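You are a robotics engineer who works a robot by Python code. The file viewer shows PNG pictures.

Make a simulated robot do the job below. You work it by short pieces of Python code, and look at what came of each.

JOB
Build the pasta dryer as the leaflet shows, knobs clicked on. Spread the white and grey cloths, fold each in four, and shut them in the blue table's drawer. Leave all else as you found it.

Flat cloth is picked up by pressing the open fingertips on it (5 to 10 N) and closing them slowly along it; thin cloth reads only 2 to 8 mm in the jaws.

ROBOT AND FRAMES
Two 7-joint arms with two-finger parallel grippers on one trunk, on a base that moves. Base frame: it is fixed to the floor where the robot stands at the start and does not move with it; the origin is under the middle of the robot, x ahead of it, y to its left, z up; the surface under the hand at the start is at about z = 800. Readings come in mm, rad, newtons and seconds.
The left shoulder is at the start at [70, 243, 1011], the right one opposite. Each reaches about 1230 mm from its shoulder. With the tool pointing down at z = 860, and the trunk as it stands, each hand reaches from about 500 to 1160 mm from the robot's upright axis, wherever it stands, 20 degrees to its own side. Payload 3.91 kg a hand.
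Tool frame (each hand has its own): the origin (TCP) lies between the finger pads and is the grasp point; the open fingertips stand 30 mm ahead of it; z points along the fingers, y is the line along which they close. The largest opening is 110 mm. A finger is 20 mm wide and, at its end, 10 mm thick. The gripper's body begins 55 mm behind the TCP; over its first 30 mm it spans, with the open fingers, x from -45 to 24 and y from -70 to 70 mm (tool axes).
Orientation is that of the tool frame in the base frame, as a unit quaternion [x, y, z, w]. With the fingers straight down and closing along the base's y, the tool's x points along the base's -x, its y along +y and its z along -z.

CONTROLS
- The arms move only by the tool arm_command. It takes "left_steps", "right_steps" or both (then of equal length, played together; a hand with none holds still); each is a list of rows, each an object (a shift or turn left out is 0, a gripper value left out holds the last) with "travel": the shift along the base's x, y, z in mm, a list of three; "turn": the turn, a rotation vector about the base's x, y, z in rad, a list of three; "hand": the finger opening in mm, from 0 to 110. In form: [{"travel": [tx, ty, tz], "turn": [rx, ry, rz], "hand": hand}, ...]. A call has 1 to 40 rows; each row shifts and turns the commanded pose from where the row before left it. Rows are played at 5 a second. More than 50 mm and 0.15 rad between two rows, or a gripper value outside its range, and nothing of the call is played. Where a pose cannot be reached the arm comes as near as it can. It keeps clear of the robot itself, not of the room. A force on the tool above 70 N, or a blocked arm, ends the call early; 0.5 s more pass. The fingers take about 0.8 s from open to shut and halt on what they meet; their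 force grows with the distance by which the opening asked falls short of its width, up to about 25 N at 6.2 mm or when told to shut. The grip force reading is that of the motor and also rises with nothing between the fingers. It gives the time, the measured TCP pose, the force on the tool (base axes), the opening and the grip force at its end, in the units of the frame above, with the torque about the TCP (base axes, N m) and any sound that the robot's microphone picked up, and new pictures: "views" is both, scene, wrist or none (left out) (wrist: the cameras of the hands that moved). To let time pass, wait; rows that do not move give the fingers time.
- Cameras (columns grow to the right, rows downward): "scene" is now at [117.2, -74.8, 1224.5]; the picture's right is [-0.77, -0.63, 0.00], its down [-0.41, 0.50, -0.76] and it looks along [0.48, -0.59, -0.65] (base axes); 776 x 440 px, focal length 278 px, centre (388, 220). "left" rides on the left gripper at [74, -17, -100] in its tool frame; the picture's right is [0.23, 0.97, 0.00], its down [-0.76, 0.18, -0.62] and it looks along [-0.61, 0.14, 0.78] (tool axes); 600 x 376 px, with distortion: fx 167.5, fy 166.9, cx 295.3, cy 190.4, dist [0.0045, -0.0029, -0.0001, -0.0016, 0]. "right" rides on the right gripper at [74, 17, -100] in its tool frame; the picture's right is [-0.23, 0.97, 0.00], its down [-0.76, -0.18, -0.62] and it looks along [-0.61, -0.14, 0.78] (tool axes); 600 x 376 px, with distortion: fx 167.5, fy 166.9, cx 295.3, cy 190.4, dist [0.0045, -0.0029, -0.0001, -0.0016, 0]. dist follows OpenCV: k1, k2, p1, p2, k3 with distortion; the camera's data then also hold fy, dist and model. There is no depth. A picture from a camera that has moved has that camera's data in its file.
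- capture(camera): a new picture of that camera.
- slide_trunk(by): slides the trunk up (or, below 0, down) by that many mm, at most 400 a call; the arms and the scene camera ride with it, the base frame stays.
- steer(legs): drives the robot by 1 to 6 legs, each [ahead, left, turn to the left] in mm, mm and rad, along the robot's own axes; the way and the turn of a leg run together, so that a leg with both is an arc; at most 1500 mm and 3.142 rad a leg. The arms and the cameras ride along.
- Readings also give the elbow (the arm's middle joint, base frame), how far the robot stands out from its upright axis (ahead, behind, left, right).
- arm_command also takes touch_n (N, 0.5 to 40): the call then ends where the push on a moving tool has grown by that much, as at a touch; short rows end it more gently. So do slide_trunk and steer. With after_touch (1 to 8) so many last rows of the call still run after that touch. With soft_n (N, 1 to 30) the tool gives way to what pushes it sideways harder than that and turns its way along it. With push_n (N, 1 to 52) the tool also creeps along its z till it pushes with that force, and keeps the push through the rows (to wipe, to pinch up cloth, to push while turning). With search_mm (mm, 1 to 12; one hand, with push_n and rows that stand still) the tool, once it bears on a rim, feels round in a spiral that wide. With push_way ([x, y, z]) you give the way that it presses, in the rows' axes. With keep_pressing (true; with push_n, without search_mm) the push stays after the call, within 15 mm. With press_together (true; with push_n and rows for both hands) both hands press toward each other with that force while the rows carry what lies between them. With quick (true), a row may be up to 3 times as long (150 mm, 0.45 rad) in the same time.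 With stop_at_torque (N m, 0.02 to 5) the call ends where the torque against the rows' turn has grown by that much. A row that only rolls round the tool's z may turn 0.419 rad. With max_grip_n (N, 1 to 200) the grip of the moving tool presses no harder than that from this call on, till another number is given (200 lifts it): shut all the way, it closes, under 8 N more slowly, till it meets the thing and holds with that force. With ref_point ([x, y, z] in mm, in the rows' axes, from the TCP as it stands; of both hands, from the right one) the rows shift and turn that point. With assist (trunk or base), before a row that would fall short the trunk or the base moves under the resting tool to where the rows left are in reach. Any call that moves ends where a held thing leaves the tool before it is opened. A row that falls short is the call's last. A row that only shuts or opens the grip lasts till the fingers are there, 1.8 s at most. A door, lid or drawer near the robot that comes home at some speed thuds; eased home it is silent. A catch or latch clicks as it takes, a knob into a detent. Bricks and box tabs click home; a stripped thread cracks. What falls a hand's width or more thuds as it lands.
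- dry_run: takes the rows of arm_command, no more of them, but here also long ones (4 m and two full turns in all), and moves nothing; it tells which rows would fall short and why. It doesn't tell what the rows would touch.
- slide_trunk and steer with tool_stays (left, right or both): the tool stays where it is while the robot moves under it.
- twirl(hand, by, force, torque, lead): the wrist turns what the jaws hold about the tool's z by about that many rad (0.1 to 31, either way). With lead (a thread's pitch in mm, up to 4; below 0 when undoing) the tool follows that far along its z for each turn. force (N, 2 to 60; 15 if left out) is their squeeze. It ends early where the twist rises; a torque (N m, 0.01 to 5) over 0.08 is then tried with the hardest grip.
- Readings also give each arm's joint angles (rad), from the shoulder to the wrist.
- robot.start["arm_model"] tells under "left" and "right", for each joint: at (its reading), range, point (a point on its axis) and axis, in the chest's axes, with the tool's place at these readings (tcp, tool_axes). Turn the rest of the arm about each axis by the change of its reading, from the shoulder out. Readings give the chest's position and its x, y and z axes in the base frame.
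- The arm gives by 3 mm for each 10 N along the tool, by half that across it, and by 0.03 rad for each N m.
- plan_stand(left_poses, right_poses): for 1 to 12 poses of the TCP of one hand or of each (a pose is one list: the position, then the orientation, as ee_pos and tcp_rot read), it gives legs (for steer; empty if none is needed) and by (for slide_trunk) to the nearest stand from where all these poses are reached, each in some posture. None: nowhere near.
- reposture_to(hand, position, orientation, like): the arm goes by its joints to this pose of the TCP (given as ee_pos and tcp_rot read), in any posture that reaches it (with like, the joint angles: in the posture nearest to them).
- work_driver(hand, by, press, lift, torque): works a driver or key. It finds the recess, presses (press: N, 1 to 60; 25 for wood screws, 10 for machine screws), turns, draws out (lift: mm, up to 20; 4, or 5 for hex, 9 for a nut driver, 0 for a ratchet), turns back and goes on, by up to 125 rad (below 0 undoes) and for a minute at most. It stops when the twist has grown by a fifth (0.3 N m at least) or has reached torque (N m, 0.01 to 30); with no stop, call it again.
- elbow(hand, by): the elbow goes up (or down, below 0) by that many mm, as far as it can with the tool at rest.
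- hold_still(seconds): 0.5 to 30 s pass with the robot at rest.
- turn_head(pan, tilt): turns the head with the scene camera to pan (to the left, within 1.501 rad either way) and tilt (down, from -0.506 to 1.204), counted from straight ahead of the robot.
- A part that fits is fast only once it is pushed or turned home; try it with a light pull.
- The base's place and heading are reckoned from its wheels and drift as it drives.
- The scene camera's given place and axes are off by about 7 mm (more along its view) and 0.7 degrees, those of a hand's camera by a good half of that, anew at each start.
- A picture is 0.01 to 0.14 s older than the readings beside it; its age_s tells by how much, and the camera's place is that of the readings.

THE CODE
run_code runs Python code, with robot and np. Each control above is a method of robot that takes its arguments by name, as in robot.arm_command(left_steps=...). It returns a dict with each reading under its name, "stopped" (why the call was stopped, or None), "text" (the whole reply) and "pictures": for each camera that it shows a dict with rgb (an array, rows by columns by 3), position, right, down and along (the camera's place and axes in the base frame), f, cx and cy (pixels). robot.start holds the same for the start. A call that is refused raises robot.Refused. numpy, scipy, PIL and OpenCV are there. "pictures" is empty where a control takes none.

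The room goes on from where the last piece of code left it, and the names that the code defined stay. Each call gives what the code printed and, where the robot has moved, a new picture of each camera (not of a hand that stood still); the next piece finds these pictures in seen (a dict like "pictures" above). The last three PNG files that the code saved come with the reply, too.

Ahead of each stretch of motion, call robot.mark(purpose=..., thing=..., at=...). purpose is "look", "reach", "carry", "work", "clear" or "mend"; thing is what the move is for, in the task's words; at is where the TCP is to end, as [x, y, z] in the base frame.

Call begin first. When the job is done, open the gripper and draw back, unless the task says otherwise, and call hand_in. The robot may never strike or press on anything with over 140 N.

Request:
begin()

```text
The code runs in /workdir/runs/start0.
clock: 0.0
left_ee_pos: [739.5, -20.0, 863.9]
left_tcp_rot: [0.0, 1.0, 0.001, 0.0]
left_ft_force: [0.0, 0.0, 0.0]
left_wrist_torque: [0.0, 0.0, 0.0]
left_grip_width: 110.0
left_finger_force: 0.1
left_joint angles: [1.52, 0.464, -1.415, 1.782, 1.548, -1.707, 1.312]
left_elbow: [570.0, 452.0, 992.0]
right_ee_pos: [494.8, -510.9, 926.4]
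right_tcp_rot: [0.0, 1.0, 0.001, -0.001]
right_ft_force: [0.0, 0.0, 0.0]
right_wrist_torque: [0.0, 0.0, 0.0]
right_grip_width: 110.0
right_finger_force: 0.0
right_joint angles: [0.391, 1.791, -0.257, 2.274, -1.33, 1.543, -2.512]
right_elbow: [62.0, -772.0, 1125.0]
trunk travel left (down, up): [-456.0, 484.0]
robot x, y, heading: [4.0, 3.2, 0.0]
stands out: [790.0, 270.0, 530.0, 870.0]
chest position: [7.8, -3.4, 1010.5]
chest axes: [[1.0, 0.0002, -0.0076], [-0.0002, 1.0, 0.0034], [0.0076, -0.0034, 1.0]]
head pan, tilt: [-0.885, 0.696]
at 0 s; pictures: scene, right, left
```

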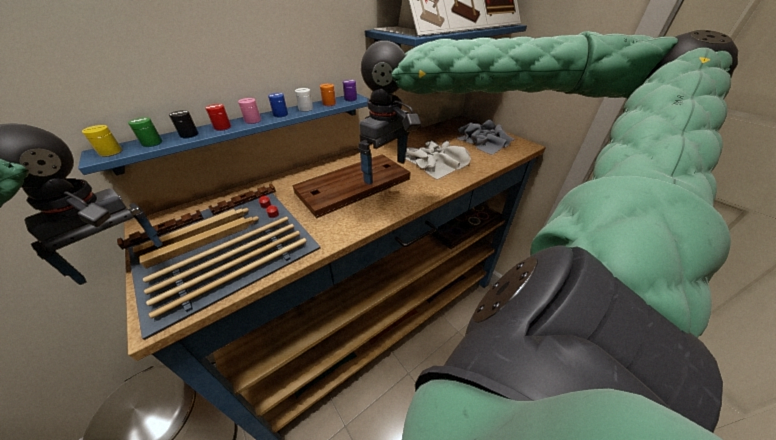

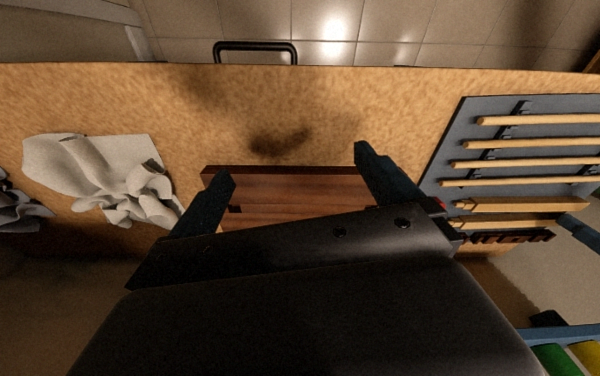

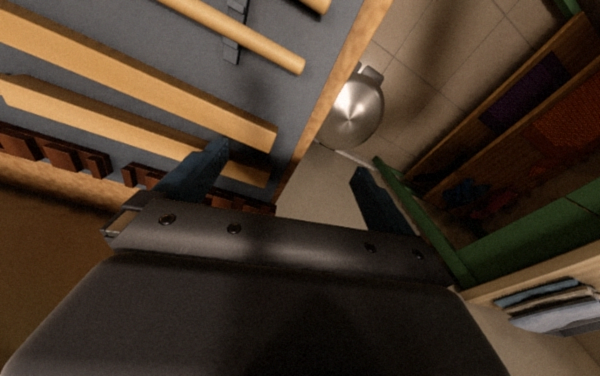

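```python
import numpy as np, cv2, os, json
from PIL import Image
print(os.getcwd())
st=robot.start
for k,v in st.items():
    if k not in('pictures',): print(k, v if k!='text' else '')
for k,p in st['pictures'].items():
    print(k,{a:(b if a!='rgb' else b.shape) for a,b in p.items()})
def save(p,name,scale=2,crop=None):
    im=p['rgb'] if isinstance(p,dict) else p
    if crop is not None:
        x0,y0,x1,y1=crop; im=im[y0:y1,x0:x1]
    im=cv2.resize(np.ascontiguousarray(im),None,fx=scale,fy=scale,interpolation=cv2.INTER_CUBIC)
    Image.fromarray(im).save(name)
save(st['pictures']['scene'],'a.png',4,(80,130,430,360))
save(st['pictures']['scene'],'b.png',5,(330,0,560,200))
```

```text
/workdir/runs/start0
stopped None
text 
clock 0.0
left_ee_pos [739.5, -20.0, 863.9]
left_tcp_rot [0.0, 1.0, 0.001, 0.0]
left_ft_force [0.0, 0.0, 0.0]
left_wrist_torque [0.0, 0.0, 0.0]
left_grip_width 110.0
left_finger_force 0.1
left_joint angles [1.52, 0.464, -1.415, 1.782, 1.548, -1.707, 1.312]
left_elbow [570.0, 452.0, 992.0]
right_ee_pos [494.8, -510.9, 926.4]
right_tcp_rot [0.0, 1.0, 0.001, -0.001]
right_ft_force [0.0, 0.0, 0.0]
right_wrist_torque [0.0, 0.0, 0.0]
right_grip_width 110.0
right_finger_force 0.0
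right_joint angles [0.391, 1.791, -0.257, 2.274, -1.33, 1.543, -2.512]
right_elbow [62.0, -772.0, 1125.0]
trunk travel left (down, up) [-456.0, 484.0]
robot x, y, heading [4.0, 3.2, 0.0]
stands out [790.0, 270.0, 530.0, 870.0]
chest position [7.8, -3.4, 1010.5]
chest axes [[1.0, 0.0002, -0.0076], [-0.0002, 1.0, 0.0034], [0.0076, -0.0034, 1.0]]
head pan, tilt [-0.885, 0.696]
arm_model {'left': {'at': [1.52001, 0.46408, -1.41511, 1.78181, 1.54741, -1.70676, 1.31214], 'range': [[-1.15192, 2.96706], [-0.40143, 2.56563], [-2.56563, 2.56563], [0.03491, 2.51327], [-2.86234, 2.86234], [-2.00713, 2.00713], [-3.00197, 3.00197]], 'point': [[62.3, 159.3, 0.7], [62.3, 245.9, 0.4], [207.3, 318.5, -6.1], [562.1, 455.1, -16.2], [638.2, 311.6, 6.4], [723.5, -13.3, 55.4], [724.3, -13.6, 0.4]], 'axis': [[0.0, -1.0, 0.0034], [0.0433, 0.0034, 0.9991], [-0.8934, -0.4474, 0.0402], [0.0266, -0.142, -0.9895], [-0.2513, 0.9571, -0.1441], [-0.9667, -0.2557, -0.013], [-0.0148, 0.0051, 0.9999]], 'slides': [False, False, False, False, False, False, False], 'tcp': [726.3, -14.3, -134.6], 'tool_axes': [[-0.9999, 0.0001, -0.0148], [0.0002, 1.0, -0.0051], [0.0148, -0.0051, -0.9999]]}, 'right': {'at': [0.39078, 1.79071, -0.25656, 2.27364, -1.32942, 1.54305, -2.51101], 'range': [[-1.15192, 2.96706], [-0.40143, 2.56563], [-2.56563, 2.56563], [0.03491, 2.51327], [-2.86234, 2.86234], [-2.00713, 2.00713], [-3.00197, 3.00197]], 'point': [[62.3, -152.5, 1.7], [62.3, -239.1, 2.0], [48.6, -397.3, 35.2], [53.2, -768.5, 118.0], [203.6, -703.4, 124.1], [477.9, -503.7, 117.4], [478.7, -504.0, 62.4]], 'axis': [[0.0, -1.0, 0.0034], [-0.9217, -0.0013, -0.388], [-0.0847, -0.9752, 0.2043], [-0.1323, 0.2143, 0.9678], [0.8082, 0.5886, -0.0198], [-0.5888, 0.8082, -0.0125], [0.0138, -0.0054, -0.9999]], 'slides': [False, False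, False, False, False, False, False], 'tcp': [480.6, -504.7, -72.5], 'tool_axes': [[-0.9999, 0.0008, -0.0138], [0.0009, 1.0, -0.0054], [0.0138, -0.0054, -0.9999]]}}
scene {'position': array([ 117.2,  -74.8, 1224.5]), 'right': array([-0.774 , -0.6332,  0.0037]), 'down': array([-0.4116,  0.4986, -0.7628]), 'along': array([ 0.4811, -0.592 , -0.6466]), 'f': 277.6, 'cx': 388.0, 'cy': 220.0, 'age_s': 0.028, 'rgb': (440, 776, 3)}
right {'position': array([ 420.5, -494.7, 1027.1]), 'right': array([0.2273, 0.9738, 0.0019]), 'down': array([ 0.7628, -0.1791,  0.6214]), 'along': array([ 0.6054, -0.1399, -0.7835]), 'f': 167.5, 'cx': 295.3, 'cy': 190.4, 'fy': 166.9, 'dist': array([ 0.0045, -0.0029, -0.0001, -0.0016,  0.    ]), 'model': 'radial', 'age_s': 0.042, 'rgb': (376, 600, 3)}
left {'position': array([665.3, -37.3, 963.3]), 'right': array([-0.2279,  0.9736,  0.0026]), 'down': array([0.762 , 0.1768, 0.623 ]), 'along': array([ 0.6062,  0.144 , -0.7822]), 'f': 167.5, 'cx': 295.3, 'cy': 190.4, 'fy': 166.9, 'dist': array([ 0.0045, -0.0029, -0.0001, -0.0016,  0.    ]), 'model': 'radial', 'age_s': 0.033, 'rgb': (376, 600, 3)}
at 0 s; pictures: a.png, b.png
```

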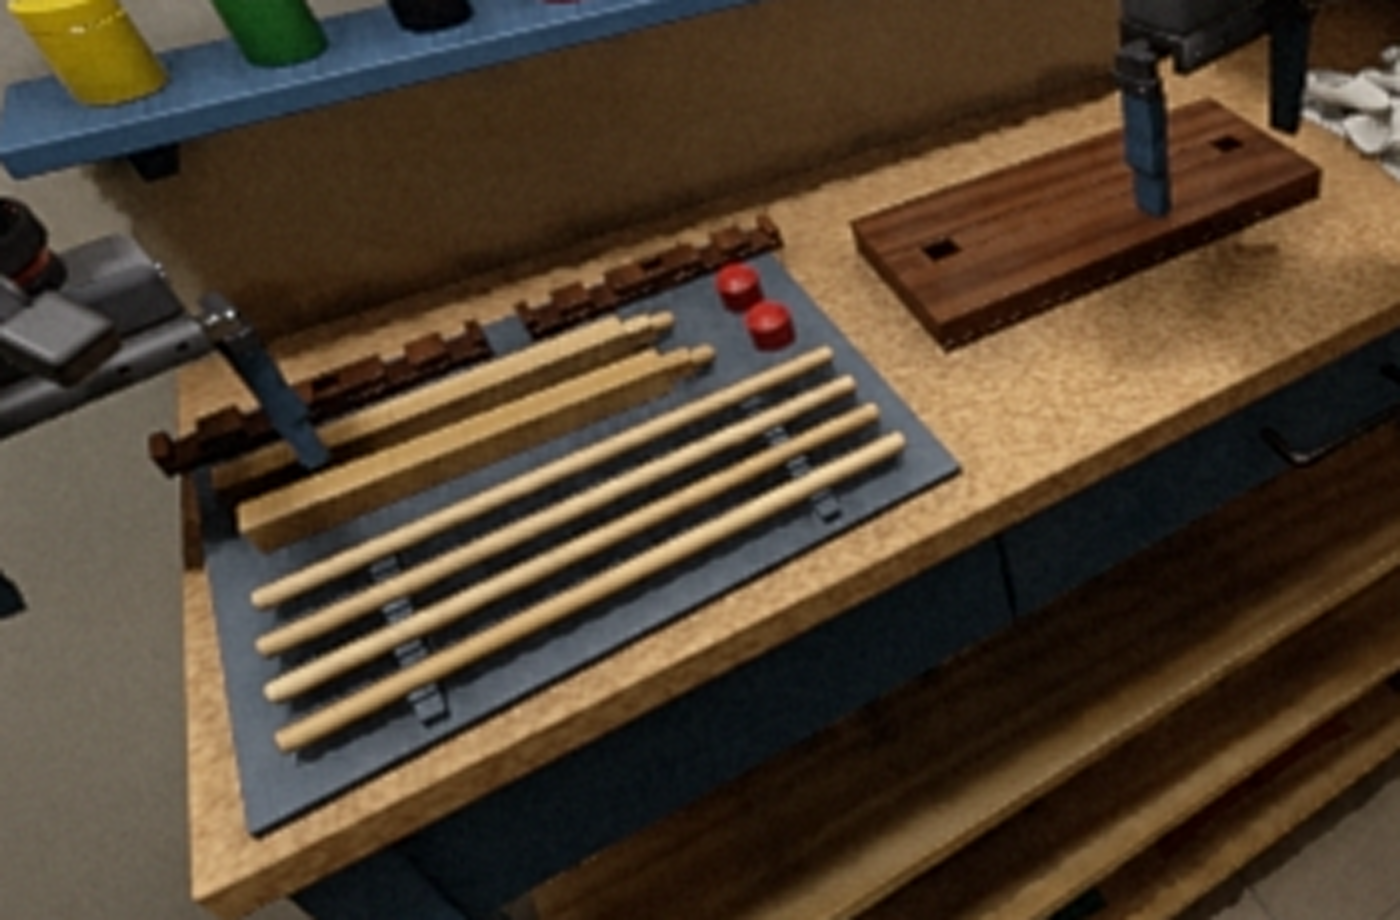

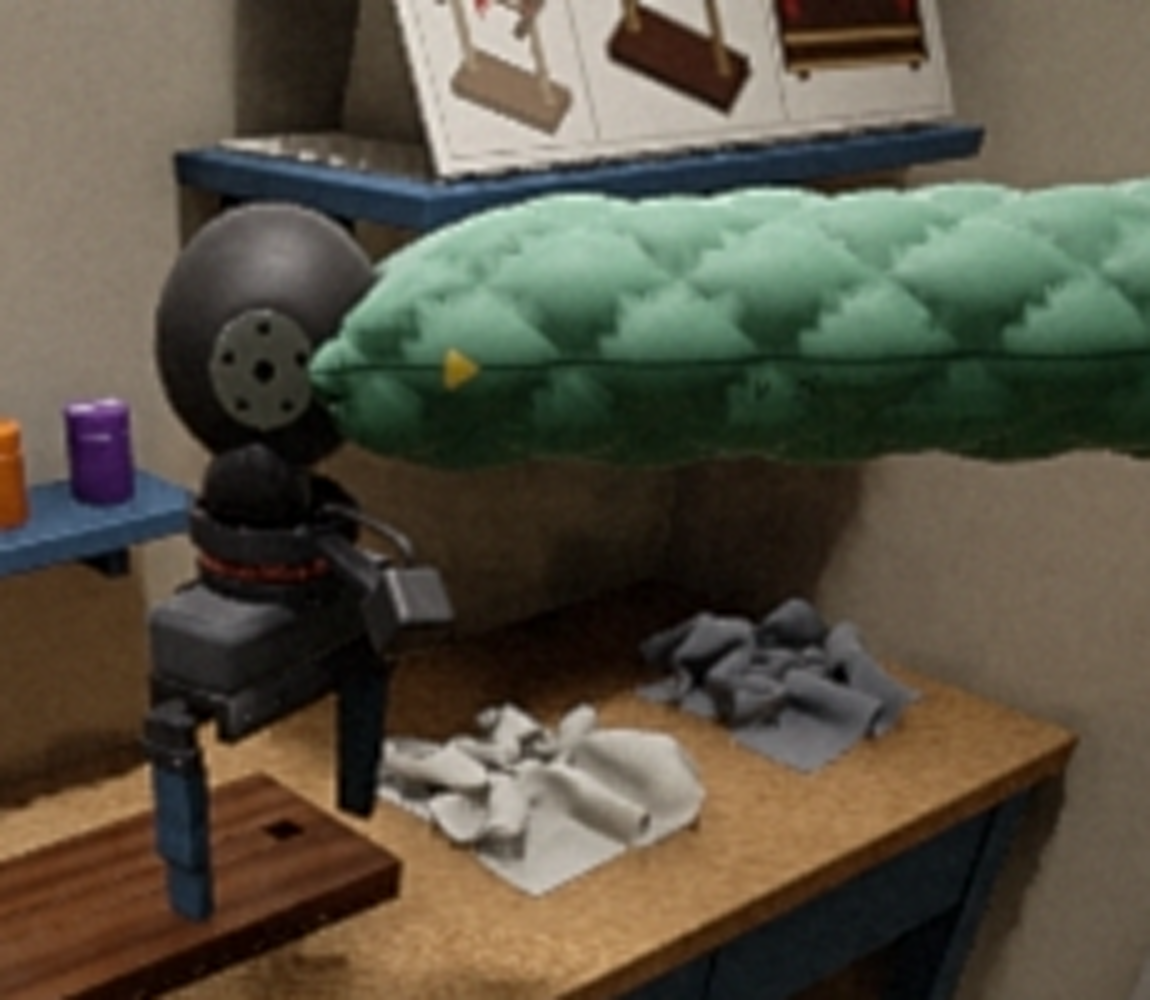

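```python
from scipy.spatial.transform import Rotation as Rot
def ray(p,u,v):
    if 'dist' in p:
        K=np.array([[p['f'],0,p['cx']],[0,p.get('fy',p['f']),p['cy']],[0,0,1]])
        x,y=cv2.undistortPoints(np.array([[[u,v]]],float),K,np.array(p['dist'],float))[0,0]
    else:
        x=(u-p['cx'])/p['f']; y=(v-p['cy'])/p['f']
    d=np.array(p['right'])*x+np.array(p['down'])*y+np.array(p['along'])
    return np.array(p['position'],float),d/np.linalg.norm(d)
def onz(p,u,v,z):
    o,d=ray(p,u,v); return o+d*(z-o[2])/d[2]
def proj(p,P):
    P=np.atleast_2d(np.array(P,float))-np.array(p['position'])
    c=np.stack([P@np.array(p['right']),P@np.array(p['down']),P@np.array(p['along'])],1)
    if 'dist' in p:
        K=np.array([[p['f'],0,p['cx']],[0,p.get('fy',p['f']),p['cy']],[0,0,1]])
        uv=cv2.projectPoints(c,np.zeros(3),np.zeros(3),K,np.array(p['dist'],float))[0][:,0]
    else:
        uv=np.stack([p['cx']+p['f']*c[:,0]/c[:,2],p['cy']+p['f']*c[:,1]/c[:,2]],1)
    return uv if len(uv)>1 else uv[0]
def tri(obs):
    A=np.zeros((3,3));b=np.zeros(3)
    for p,u,v in obs:
        o,d=ray(p,u,v);M=np.eye(3)-np.outer(d,d);A+=M;b+=M@o
    X=np.linalg.solve(A,b)
    return X,[np.round(proj(p,X)-[u,v],1) for p,u,v in obs]
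np.set_printoptions(precision=1,suppress=True,linewidth=150)
S0=st['pictures']['scene'];R0=st['pictures']['right'];L0=st['pictures']['left']
for n,(u,v) in dict(fl=(128,354),fr=(545,146),bl=(125,222),br=(462,116),matFL=(144,338),matFR=(320,246),baseFL=(317,217),baseFR=(410,179),white=(438,158),grey=(485,135),handle=(410,240)).items():
    print(n,onz(S0,u,v,800))
for n,(u,v) in dict(e1=(100,62),e2=(400,67),e3=(590,74),mat=(463,97),b1=(203,166),wh=(150,134)).items():
    print(n,onz(R0,u,v,800))
robot.mark(purpose="look",thing="leaflet",at=[494.8,-510.9,926.4])
r=robot.turn_head(pan=-1.15,tilt=0.1)
S1=r['pictures']['scene']
print(r['text'])
```

```text
fl [537.1  26.  800. ]
fr [  264.5 -1116.9   800. ]
bl [901.6 -67.4 800. ]
br [  623.3 -1192.7   800. ]
matFL [547.1   2.1 800. ]
matFR [ 490.4 -305.2  800. ]
baseFL [ 571.1 -363.9  800. ]
baseFR [ 499.5 -644.2  800. ]
white [ 504.3 -804.4  800. ]
grey [  464.3 -1070.7   800. ]
handle [ 353.3 -441.8  800. ]
e1 [ 376.6 -698.4  800. ]
e2 [ 454.1 -384.5  800. ]
e3 [ 507.6 -168.3  800. ]
mat [ 502.1 -305.8  800. ]
b1 [ 516.4 -663.   800. ]
wh [ 455.4 -704.7  800. ]
clock: 1.4
left_ee_pos: [739.9, -20.2, 863.4]
left_tcp_rot: [0.0, 1.0, 0.002, -0.001]
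left_ft_force: [0.0, 0.0, 0.0]
left_wrist_torque: [0.0, 0.0, 0.0]
left_grip_width: 110.0
left_finger_force: 0.1
left_joint angles: [1.52, 0.463, -1.415, 1.78, 1.548, -1.707, 1.311]
left_elbow: [570.0, 451.0, 991.0]
right_ee_pos: [494.5, -511.1, 926.2]
right_tcp_rot: [0.001, 1.0, 0.001, -0.002]
right_ft_force: [-0.2, 0.1, 0.2]
right_wrist_torque: [-0.02, -0.03, 0.0]
right_grip_width: 110.0
right_finger_force: 0.0
right_joint angles: [0.393, 1.792, -0.26, 2.274, -1.328, 1.541, -2.512]
right_elbow: [61.0, -772.0, 1126.0]
trunk travel left (down, up): [-456.0, 484.0]
robot x, y, heading: [4.0, 3.2, 0.0]
stands out: [790.0, 270.0, 530.0, 870.0]
chest position: [7.8, -3.4, 1010.5]
chest axes: [[1.0, 0.0002, -0.0076], [-0.0002, 1.0, 0.0034], [0.0076, -0.0034, 1.0]]
head pan, tilt: [-1.148, 0.101]
at 1 s; pictures: scene
```

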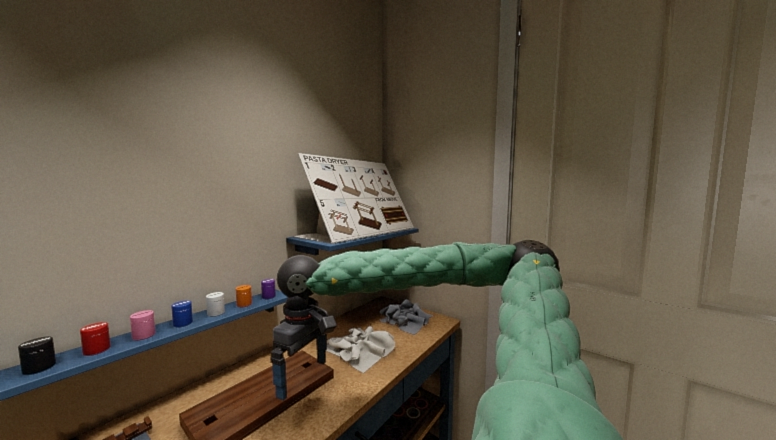

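```python
def avg(cam,n=8):
    ps=[robot.capture(camera=cam) for i in range(n)]
    ps=[p['pictures'][cam] for p in ps]
    q=dict(ps[0]); q['rgb']=np.clip(np.mean([p['rgb'].astype(float) for p in ps],0),0,255).astype(np.uint8)
    return q
S1=avg('scene',8)
save(S1,'a.png',10,(290,145,425,255))
```

```text
at 1 s; pictures: a.png
```

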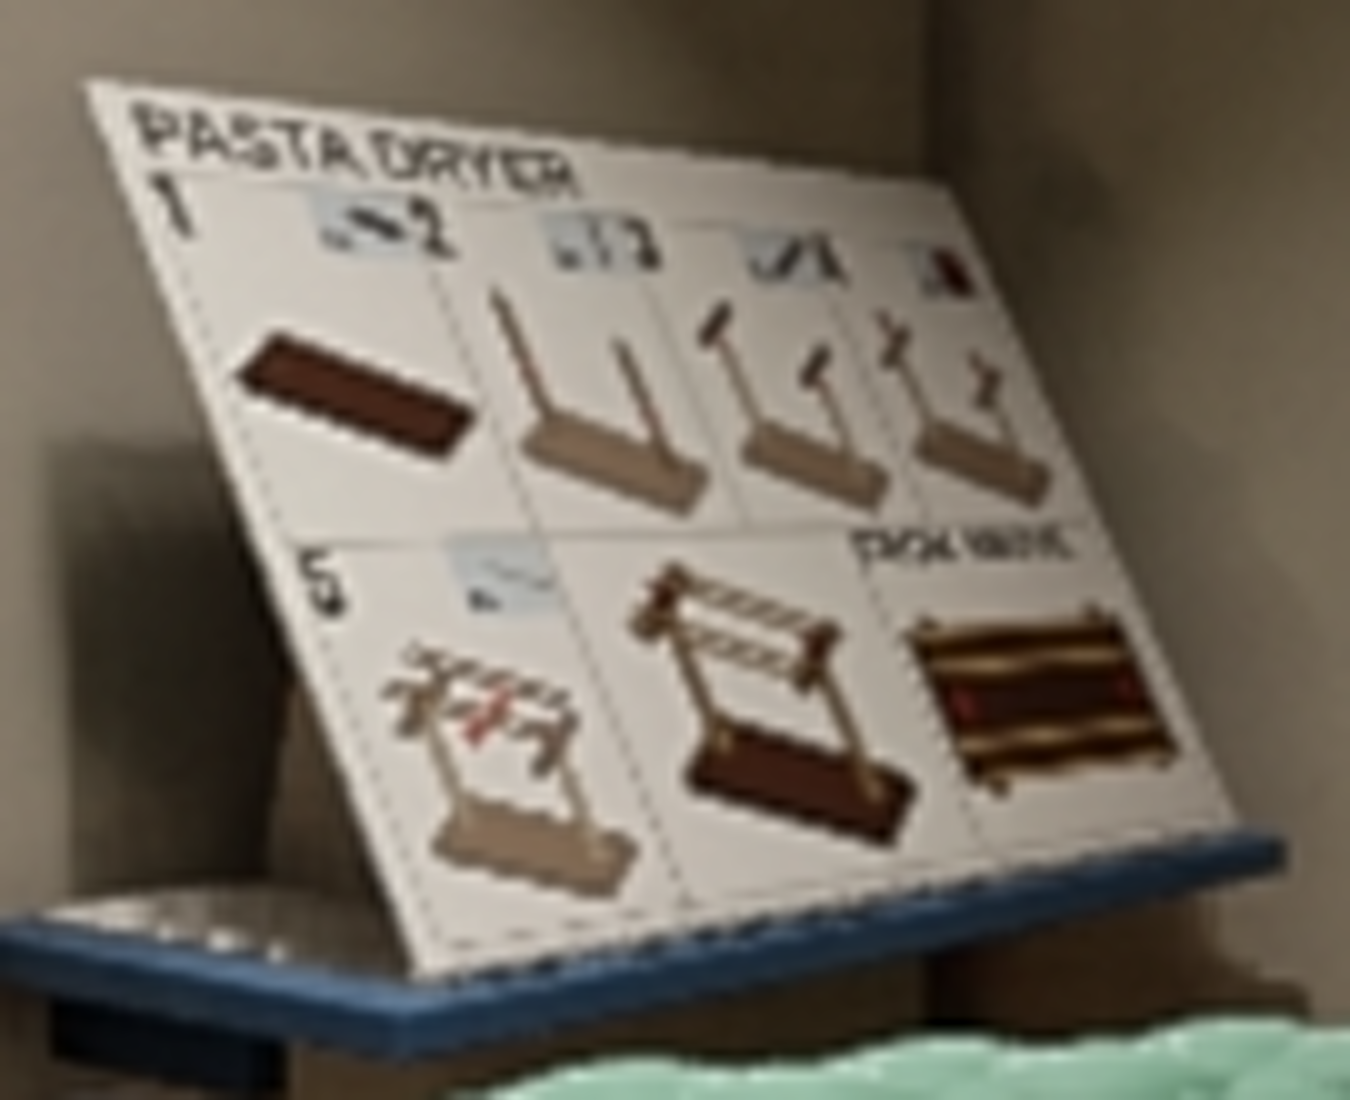

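```python
robot.mark(purpose="look",thing="pasta dryer parts",at=[494.8,-510.9,926.4])
r=robot.turn_head(pan=-0.1,tilt=0.65)
S2=avg('scene',8)
print({a:b for a,b in S2.items() if a!='rgb'})
save(S2,'a.png',2)
```

```text
{'position': array([ 152.2,  -13.4, 1228.8]), 'right': array([-0.1, -1. , -0. ]), 'down': array([-0.6,  0.1, -0.8]), 'along': array([ 0.8, -0.1, -0.6]), 'f': 277.6, 'cx': 388.0, 'cy': 220.0, 'age_s': 0.026}
at 3 s; pictures: scene, a.png
```

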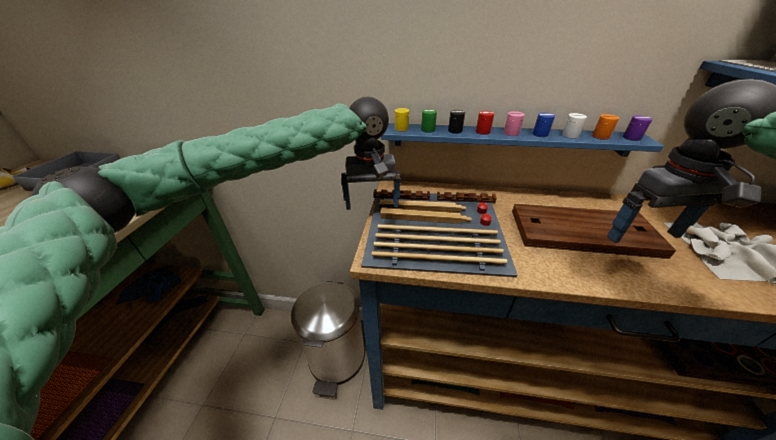

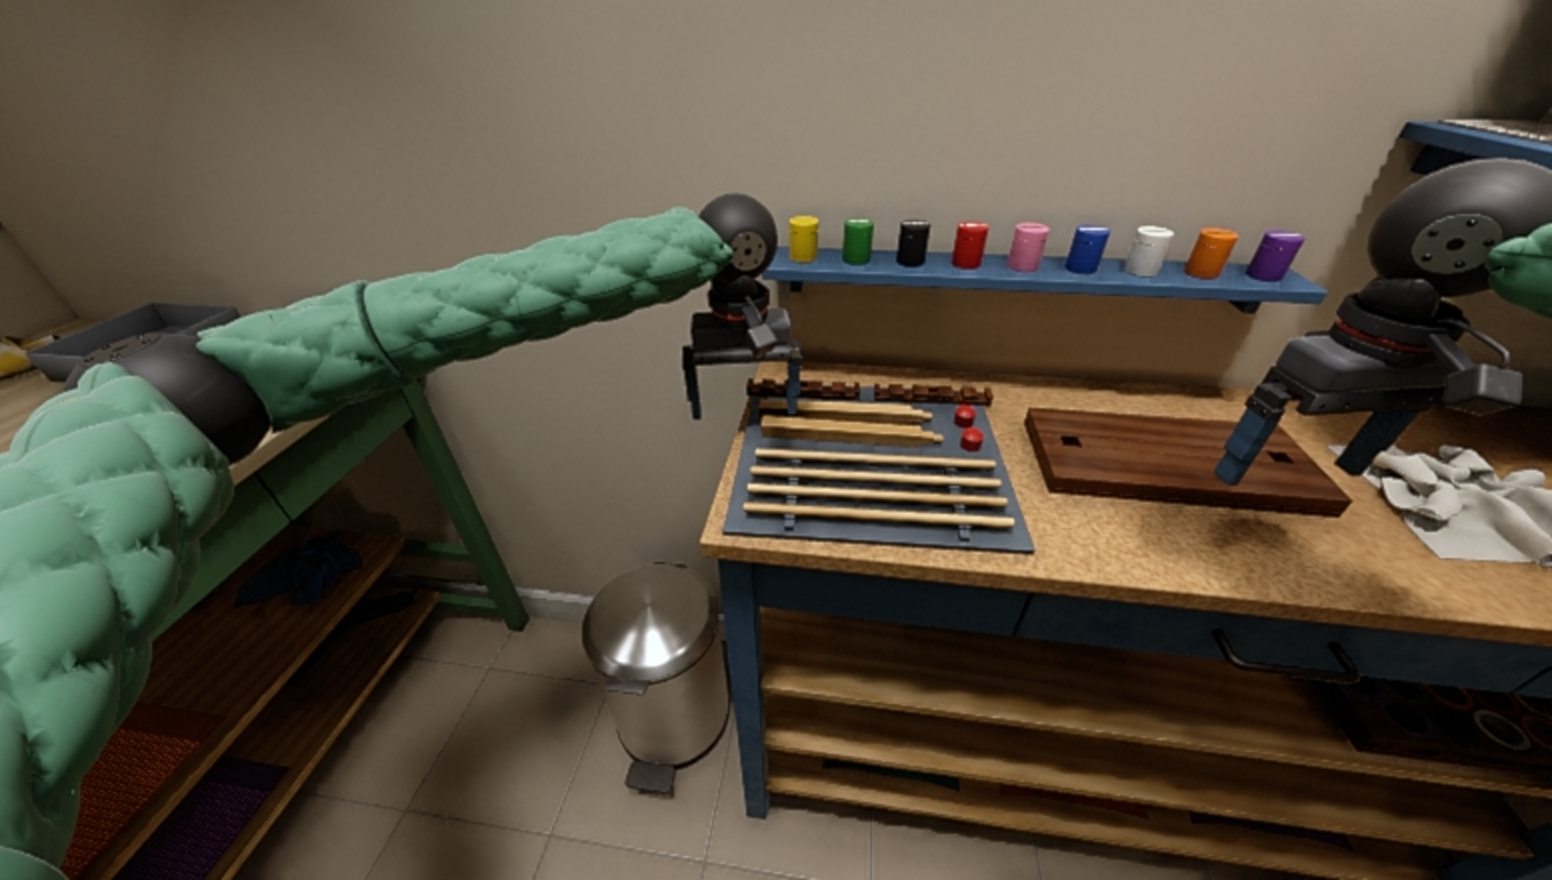

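```python
def grid(p,name,crop,scale,step=10,pts=None,gamma=1.0):
    im=p['rgb']; x0,y0,x1,y1=crop
    im=im[y0:y1,x0:x1]
    if gamma!=1.0: im=(255*(im/255.)**gamma).astype(np.uint8)
    im=cv2.resize(np.ascontiguousarray(im),None,fx=scale,fy=scale,interpolation=cv2.INTER_CUBIC)
    H,W=im.shape[:2]
    for u in range((x0//step+1)*step,x1,step):
        X=int((u-x0+0.5)*scale); cv2.line(im,(X,0),(X,8),(0,255,255),1); cv2.line(im,(X,H-8),(X,H),(0,255,255),1)
        if u%(2*step)==0: cv2.putText(im,str(u),(X-14,22),cv2.FONT_HERSHEY_SIMPLEX,0.45,(0,255,255),1)
    for v in range((y0//step+1)*step,y1,step):
        Y=int((v-y0+0.5)*scale); cv2.line(im,(0,Y),(8,Y),(0,255,255),1); cv2.line(im,(W-8,Y),(W,Y),(0,255,255),1)
        if v%(2*step)==0: cv2.putText(im,str(v),(10,Y+4),cv2.FONT_HERSHEY_SIMPLEX,0.45,(0,255,255),1)
    if pts is not None:
        for u,v in np.atleast_2d(pts):
            cv2.drawMarker(im,(int((u-x0+0.5)*scale),int((v-y0+0.5)*scale)),(0,255,0),cv2.MARKER_CROSS,9,1)
    Image.fromarray(im).save(name)
L1=avg('left',8);R1=avg('right',8)
grid(S2,'a.png',(340,170,540,290),7)
grid(L1,'b.png',(0,0,400,240),3,20,gamma=0.7)
grid(R1,'c.png',(400,70,600,260),6,10,gamma=0.7)
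```

```text
at 3 s; pictures: a.png, b.png, c.png
```

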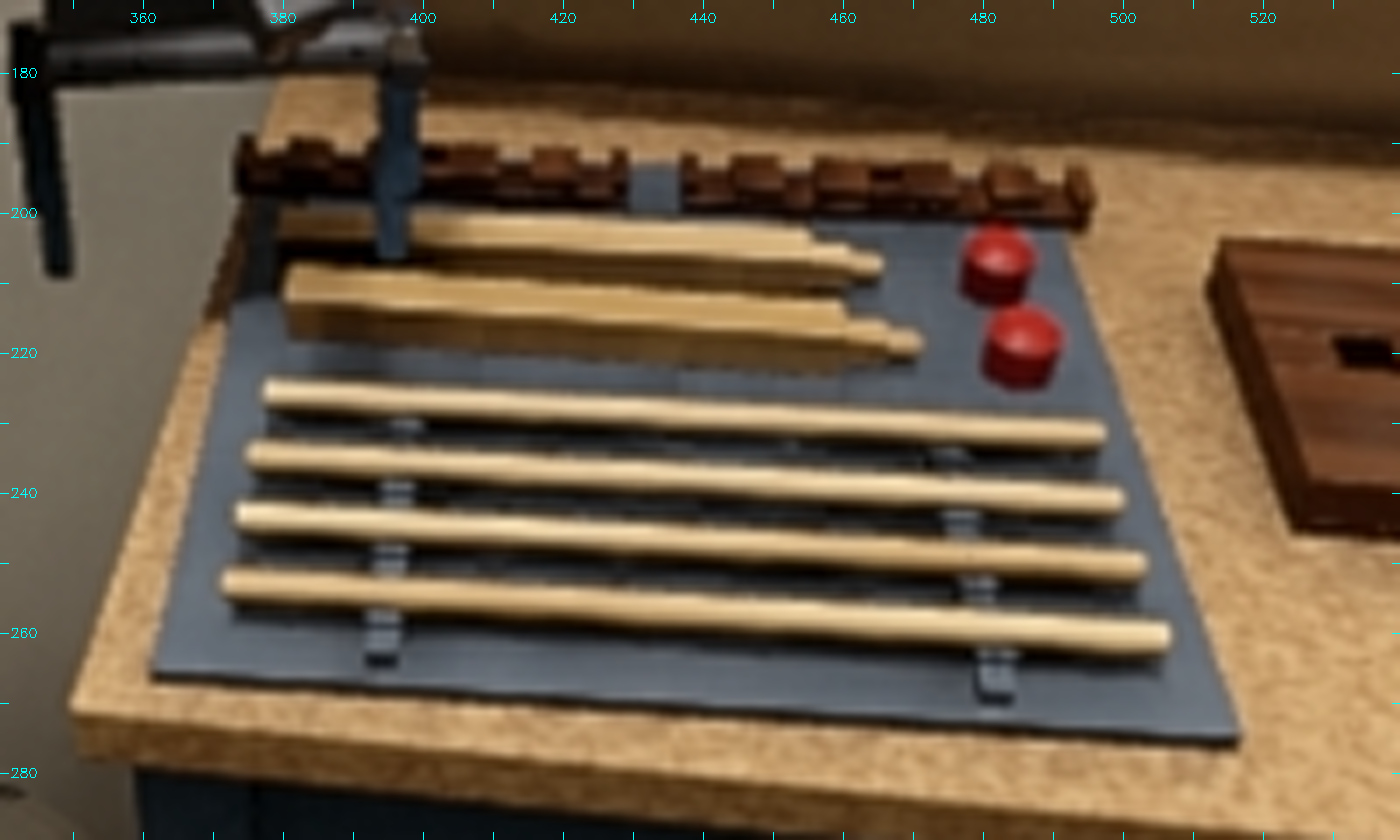

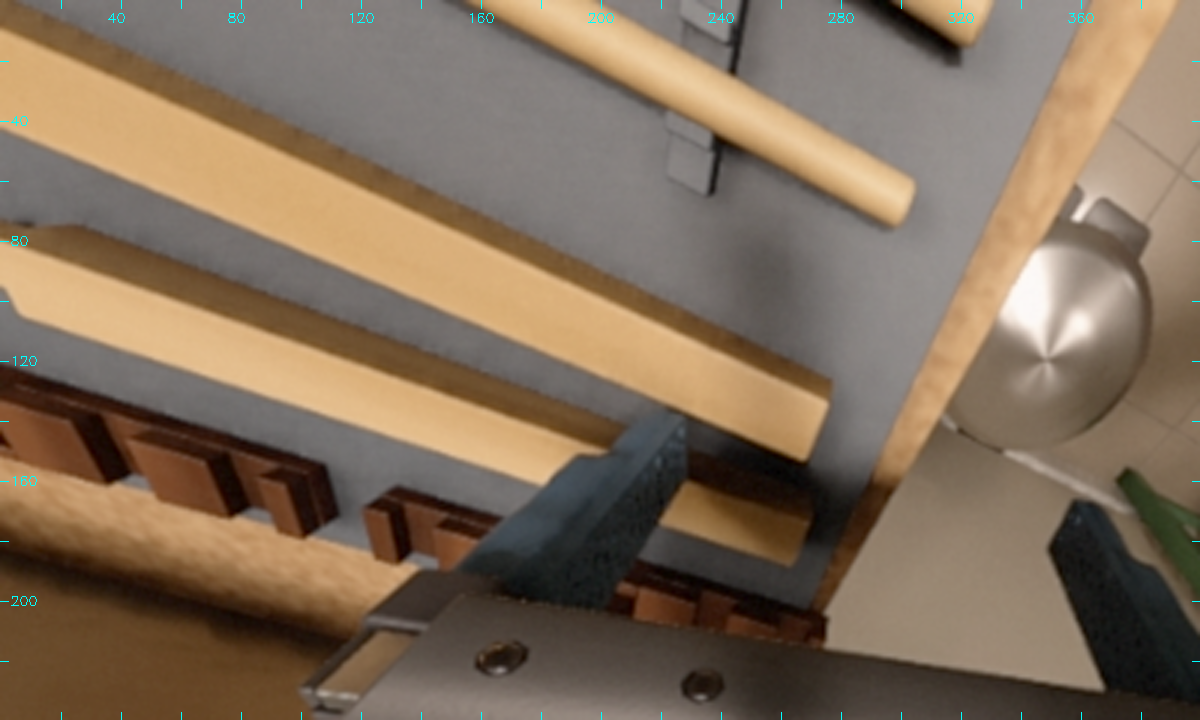

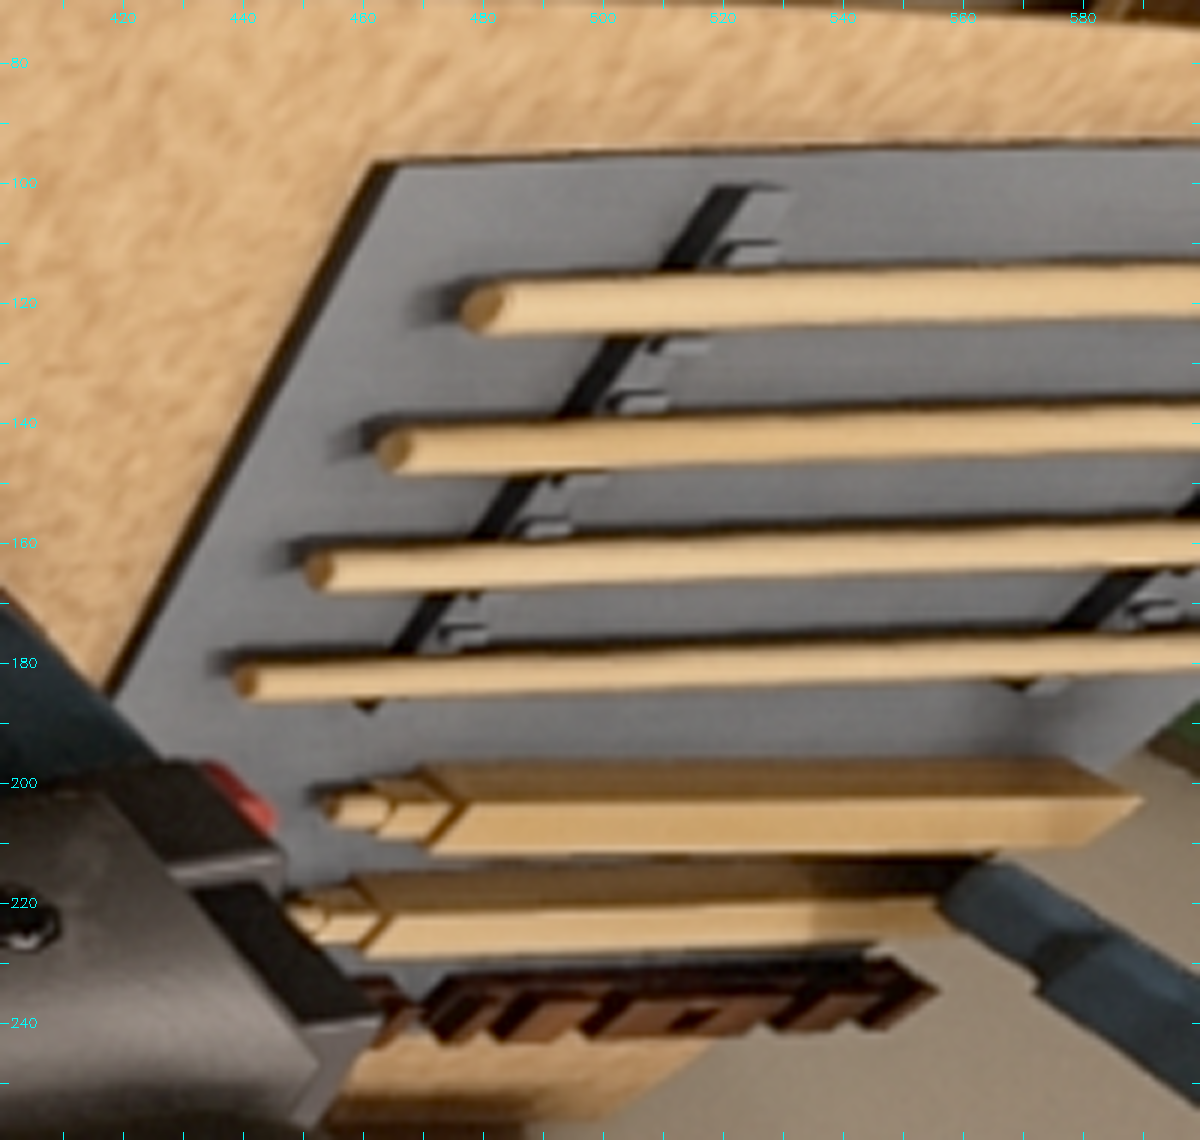

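```python
def G(p,crop,scale):
    return lambda X,Y:(p,crop[0]+X/scale-0.5,crop[1]+Y/scale-0.5)
s=G(S2,(340,170),7);l=G(L1,(0,0),3);rr=G(R1,(400,70),6);s0=G(S0,(80,130),4)
for n,o in dict(
 p1_nt=[l(829,397),rr(1141,799)],p1_nt3=[l(829,397),rr(1141,799),s(288,302)],p1_ntS=[l(829,397),s(288,302)],
 p1_ft=[l(808,461),rr(1085,848)],p1_ft3=[l(808,461),rr(1085,848),s(291,267)],
 p1_nb=[l(831,379),rr(1062,759)],
 p1sh=[s(843,330),rr(468,803)],p1shf=[s(838,300),rr(430,854)],
 p1tip=[s(920,343),rr(335,810)],
 rod4R=[s(1104,433),rr(245,684)],rod4L=[s(266,392),l(903,203)],
 rod1R=[s(1168,637),rr(484,311)],
 matFR=[s(1238,735),rr(397,167)],matFR0=[s0(960,467),rr(397,167)],
 cb1R=[l(367,509),rr(438,1000)],
 ).items():
    X,e=tri(o);print(n,X,e)
grid(R1,'a.png',(170,20,420,240),5,10,gamma=0.6)
grid(S2,'b.png',(490,180,776,400),5,10,gamma=0.7)
```

```text
p1_nt [720.1 -42.6 819.6] [array([-1.8,  2.7]), array([ 1.1, -1.4])]
p1_nt3 [718.2 -46.1 819.2] [array([-5.6, -0.6]), array([-0.5, -2. ]), array([-1.8, -1.1])]
p1_ntS [718.8 -46.  815.3] [array([-5.1, -1.5]), array([-1.8,  0. ])]
p1_ft [740.1 -45.3 820.3] [array([-1. ,  1.6]), array([ 0.5, -0.9])]
p1_ft3 [738.  -48.9 820.3] [array([-4.6, -1.2]), array([-0.9, -1.4]), array([-1.7, -1. ])]
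p1_nb [720.5 -43.2 801.7] [array([-1.5,  2.1]), array([ 1. , -1.2])]
p1sh [ 674.2 -241.2  821.9] [array([-0. , -0.3]), array([-0.2, -0.4])]
p1shf [ 692.3 -244.9  822.5] [array([-0. , -0.7]), array([-0.4, -0.9])]
p1tip [ 675.1 -270.4  814.9] [array([-0.1, -0.8]), array([-0.5, -1.1])]
rod4R [ 616.9 -311.9  818.1] [array([-0.1, -0.8]), array([-0.5, -1.2])]
rod4L [669.1 -35.3 814.4] [array([-1.6, -0. ]), array([-5., -2.])]
rod1R [ 526.5 -292.4  817.9] [array([-0.4, -1.1]), array([-0.7, -1.7])]
matFR [ 500.4 -305.7  802.3] [array([-0.4, -0.7]), array([-0.5, -1.2])]
matFR0 [ 498.5 -304.9  798.3] [array([-1.9, -1.3]), array([-1.9, -3.7])]
cb1R [ 797.2 -193.5  809.2] [array([ 0.2, -0.2]), array([0. , 0.2])]
at 3 s; pictures: a.png, b.png
```

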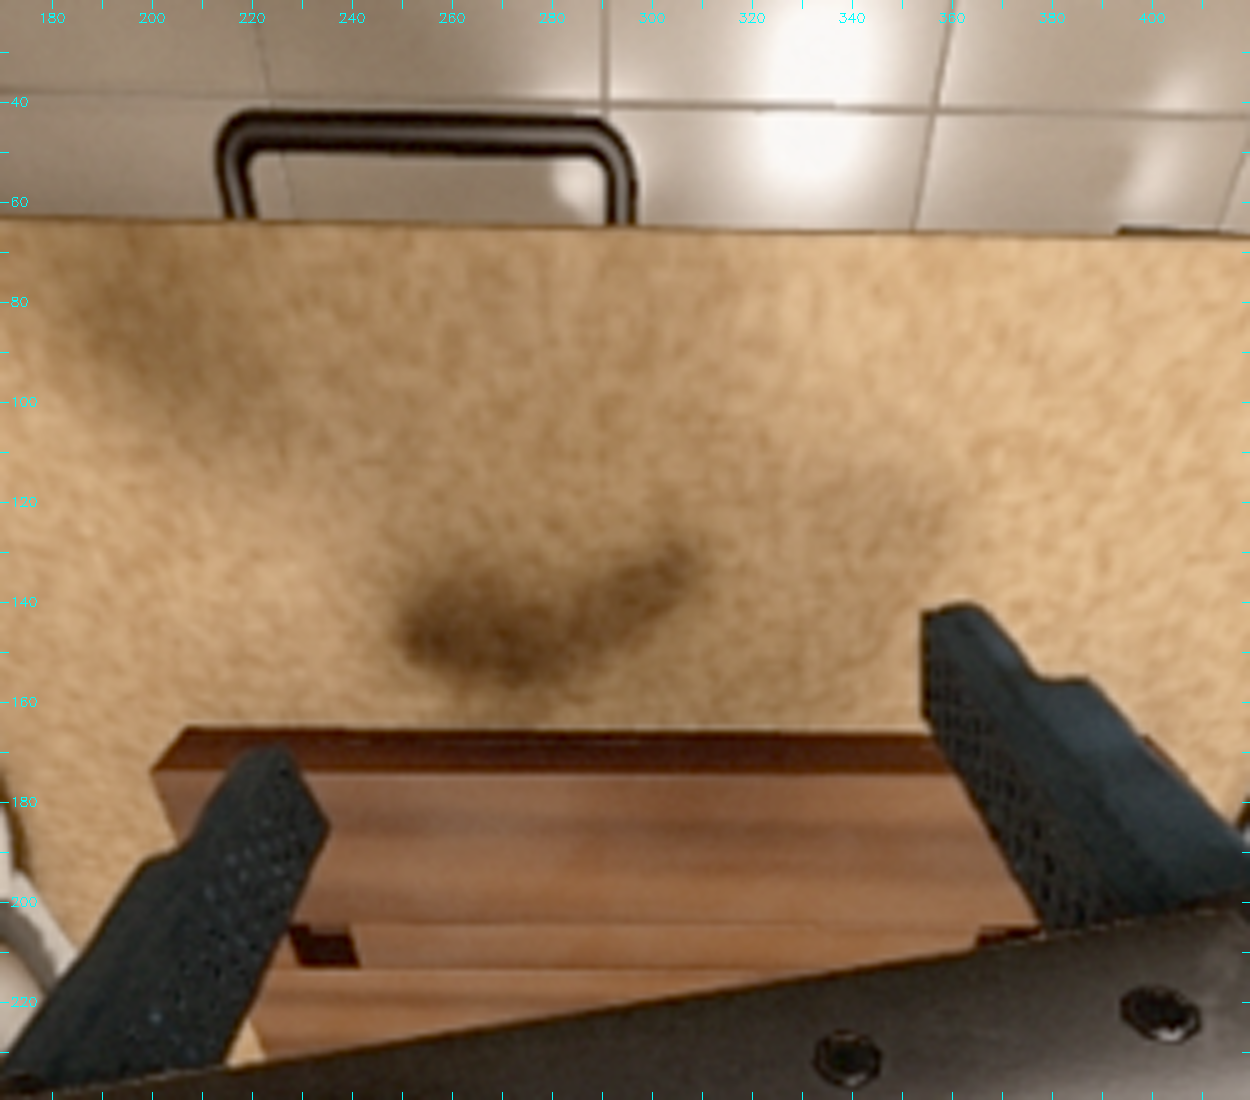

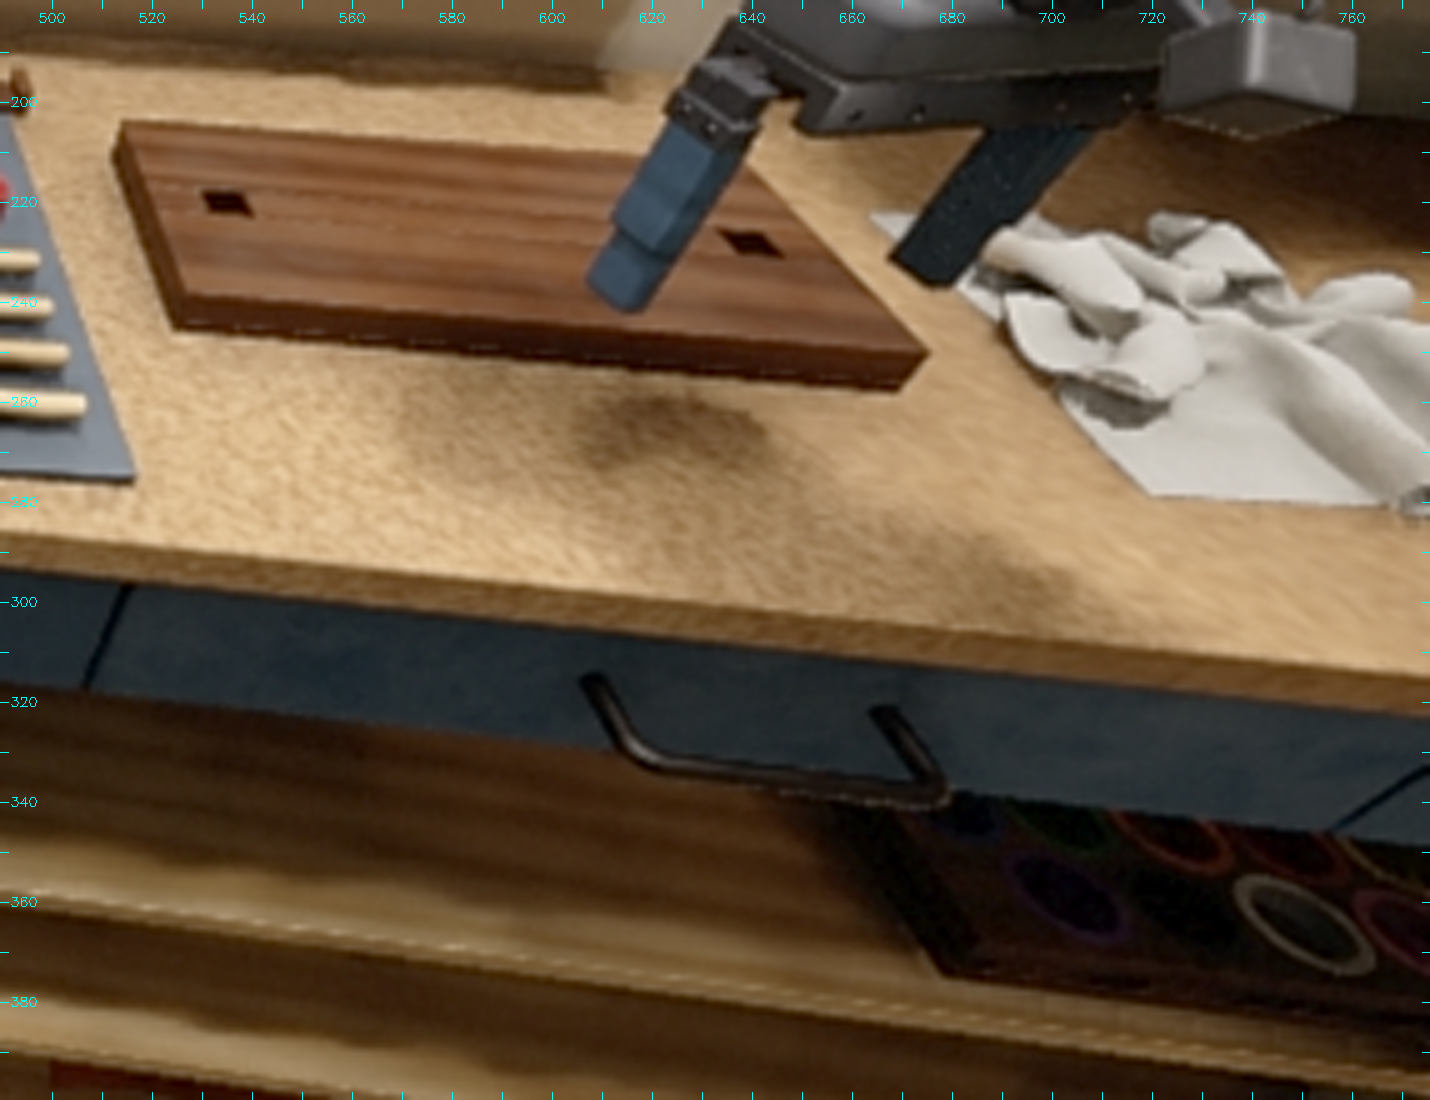

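```python
a=G(R1,(170,20),5);b=G(S2,(490,180),5)
yaw=-0.238
def Rz(t): return Rot.from_rotvec([0,0,t]).as_matrix()
RT=Rz(yaw)
def T(P): return np.array(P)@RT   # base -> table-aligned
def B(P): return np.array(P)@RT.T
for n,o in dict(
 baseFRtop=[a(151,772),b(930,353)],baseFRbot=[a(187,727),b(899,391)],
 holeR_nl=[a(351,925),b(749,256)],holeR_nr=[a(289,925),b(783,258)],holeR_fl=[a(359,966),b(717,230)],holeR_fr=[a(299,966),b(754,231)],
 holeL_nr=[a(981,929),b(254,217)],
 hL=[a(612,143),b(641,757)],hR=[a(241,137),b(935,792)],
 ).items():
    X,e=tri(o);print(n,X,T(X),e)
zt=798
for n,q in dict(tFL=s(68,708),tBL=s(280,75),te=b(0,528),te2=b(1420,672),matFL=s(152,675),matFR=s(1238,735),bFLb=b(174,328),bBLb=b(111,159),bFRb=b(899,391),wh1=b(1149,494),wh2=b(871,216)).items():
    X=onz(*q,zt);print(n,X,T(X))
for n,q in dict(hL=b(228,203),hR=b(751,243),BL=b(123,121),FL=b(186,295),FR=b(930,353)).items():
    X=onz(*q,818);print(n,X,T(X))
for n,q in dict(e1=(R1,100,62),e2=a(0,221),e3=a(1100,235),bFR=a(187,727),b2=a(930,734)).items():
    X=onz(*q,zt);print(n,X,T(X))
```

```text
baseFRtop [ 519.  -663.9  815.7] [ 660.9 -522.8  815.7] [array([-0.7, -0.5]), array([-0.6, -0.3])]
baseFRbot [ 515.5 -658.5  797.1] [ 656.2 -518.4  797.1] [array([-0.7, -0.5]), array([-0.6, -0.3])]
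holeR_nl [ 577.8 -624.6  827.3] [ 708.8 -470.8  827.3] [array([-0.9, -1.9]), array([-0.9, -1.4])]
holeR_nr [ 581.6 -650.6  818.9] [ 718.6 -495.2  818.9] [array([-0.6, -1. ]), array([-0.6, -0.8])]
holeR_fl [ 601.9 -633.8  821.6] [ 734.4 -474.   821.6] [array([-0.6, -1.4]), array([-0.5, -1.1])]
holeR_fr [ 604.6 -659.4  815.1] [ 743.  -498.3  815.1] [array([-0.3, -0.7]), array([-0.3, -0.5])]
holeL_nr [ 633.3 -424.1  821.8] [ 715.5 -262.8  821.8] [array([-0.4, -1.4]), array([-0.2, -1.1])]
hL [ 408.1 -496.4  716.3] [ 513.6 -386.2  716.3] [array([-0.3, -0.4]), array([-0.3, -0.2])]
hR [ 383.  -597.8  716.6] [ 513.1 -490.6  716.6] [array([-0.8, -0.7]), array([-0.7, -0.3])]
tFL [547.1  28.2 798. ] [525.  156.4 798. ]
tBL [914.  -62.2 798. ] [902.9 155.  798. ]
te [ 481.6 -244.   798. ] [ 525.5 -123.6  798. ]
te2 [ 369.1 -715.9  798. ] [ 527.5 -608.8  798. ]
matFL [557.7   3.3 798. ] [541.2 134.7 798. ]
matFR [ 502.  -308.5  798. ] [ 560.6 -181.4  798. ]
bFLb [ 583.7 -366.9  798. ] [ 653.7 -218.9  798. ]
bBLb [ 712.3 -397.5  798. ] [ 785.9 -218.4  798. ]
bFRb [ 513.6 -657.6  798. ] [ 654.1 -518.   798. ]
wh1 [ 451.3 -705.1  798. ] [ 604.8 -578.8  798. ]
wh2 [ 626.3 -752.9  798. ] [ 786.2 -584.   798. ]
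hL [ 645.6 -419.5  818. ] [ 726.3 -255.4  818. ]
hR [ 591.5 -645.3  818. ] [ 726.9 -487.7  818. ]
BL [ 718.2 -401.2  818. ] [ 792.6 -220.6  818. ]
FL [ 583.7 -366.2  818. ] [ 653.6 -218.3  818. ]
FR [ 515.9 -660.8  818. ] [ 657.2 -520.5  818. ]
e1 [ 375.7 -700.   798. ] [ 530.1 -591.7  798. ]
e2 [ 394.3 -628.1  798. ] [ 531.2 -517.5  798. ]
e3 [ 450.9 -394.9  798. ] [ 531.3 -277.5  798. ]
bFR [ 516.1 -657.3  798. ] [ 656.5 -517.1  798. ]
b2 [ 571.4 -432.8  798. ] [ 657.3 -285.9  798. ]
at 3 s; pictures: none, as the robot has not moved
```

```python
grid(S2,'a.png',(360,40,776,200),3.5,10,gamma=0.7)
grid(S0,'b.png',(60,0,560,200),3,10,gamma=0.7)
grid(R1,'c.png',(480,280,600,376),8,10,gamma=0.5)
```

```text
at 3 s; pictures: a.png, b.png, c.png
```

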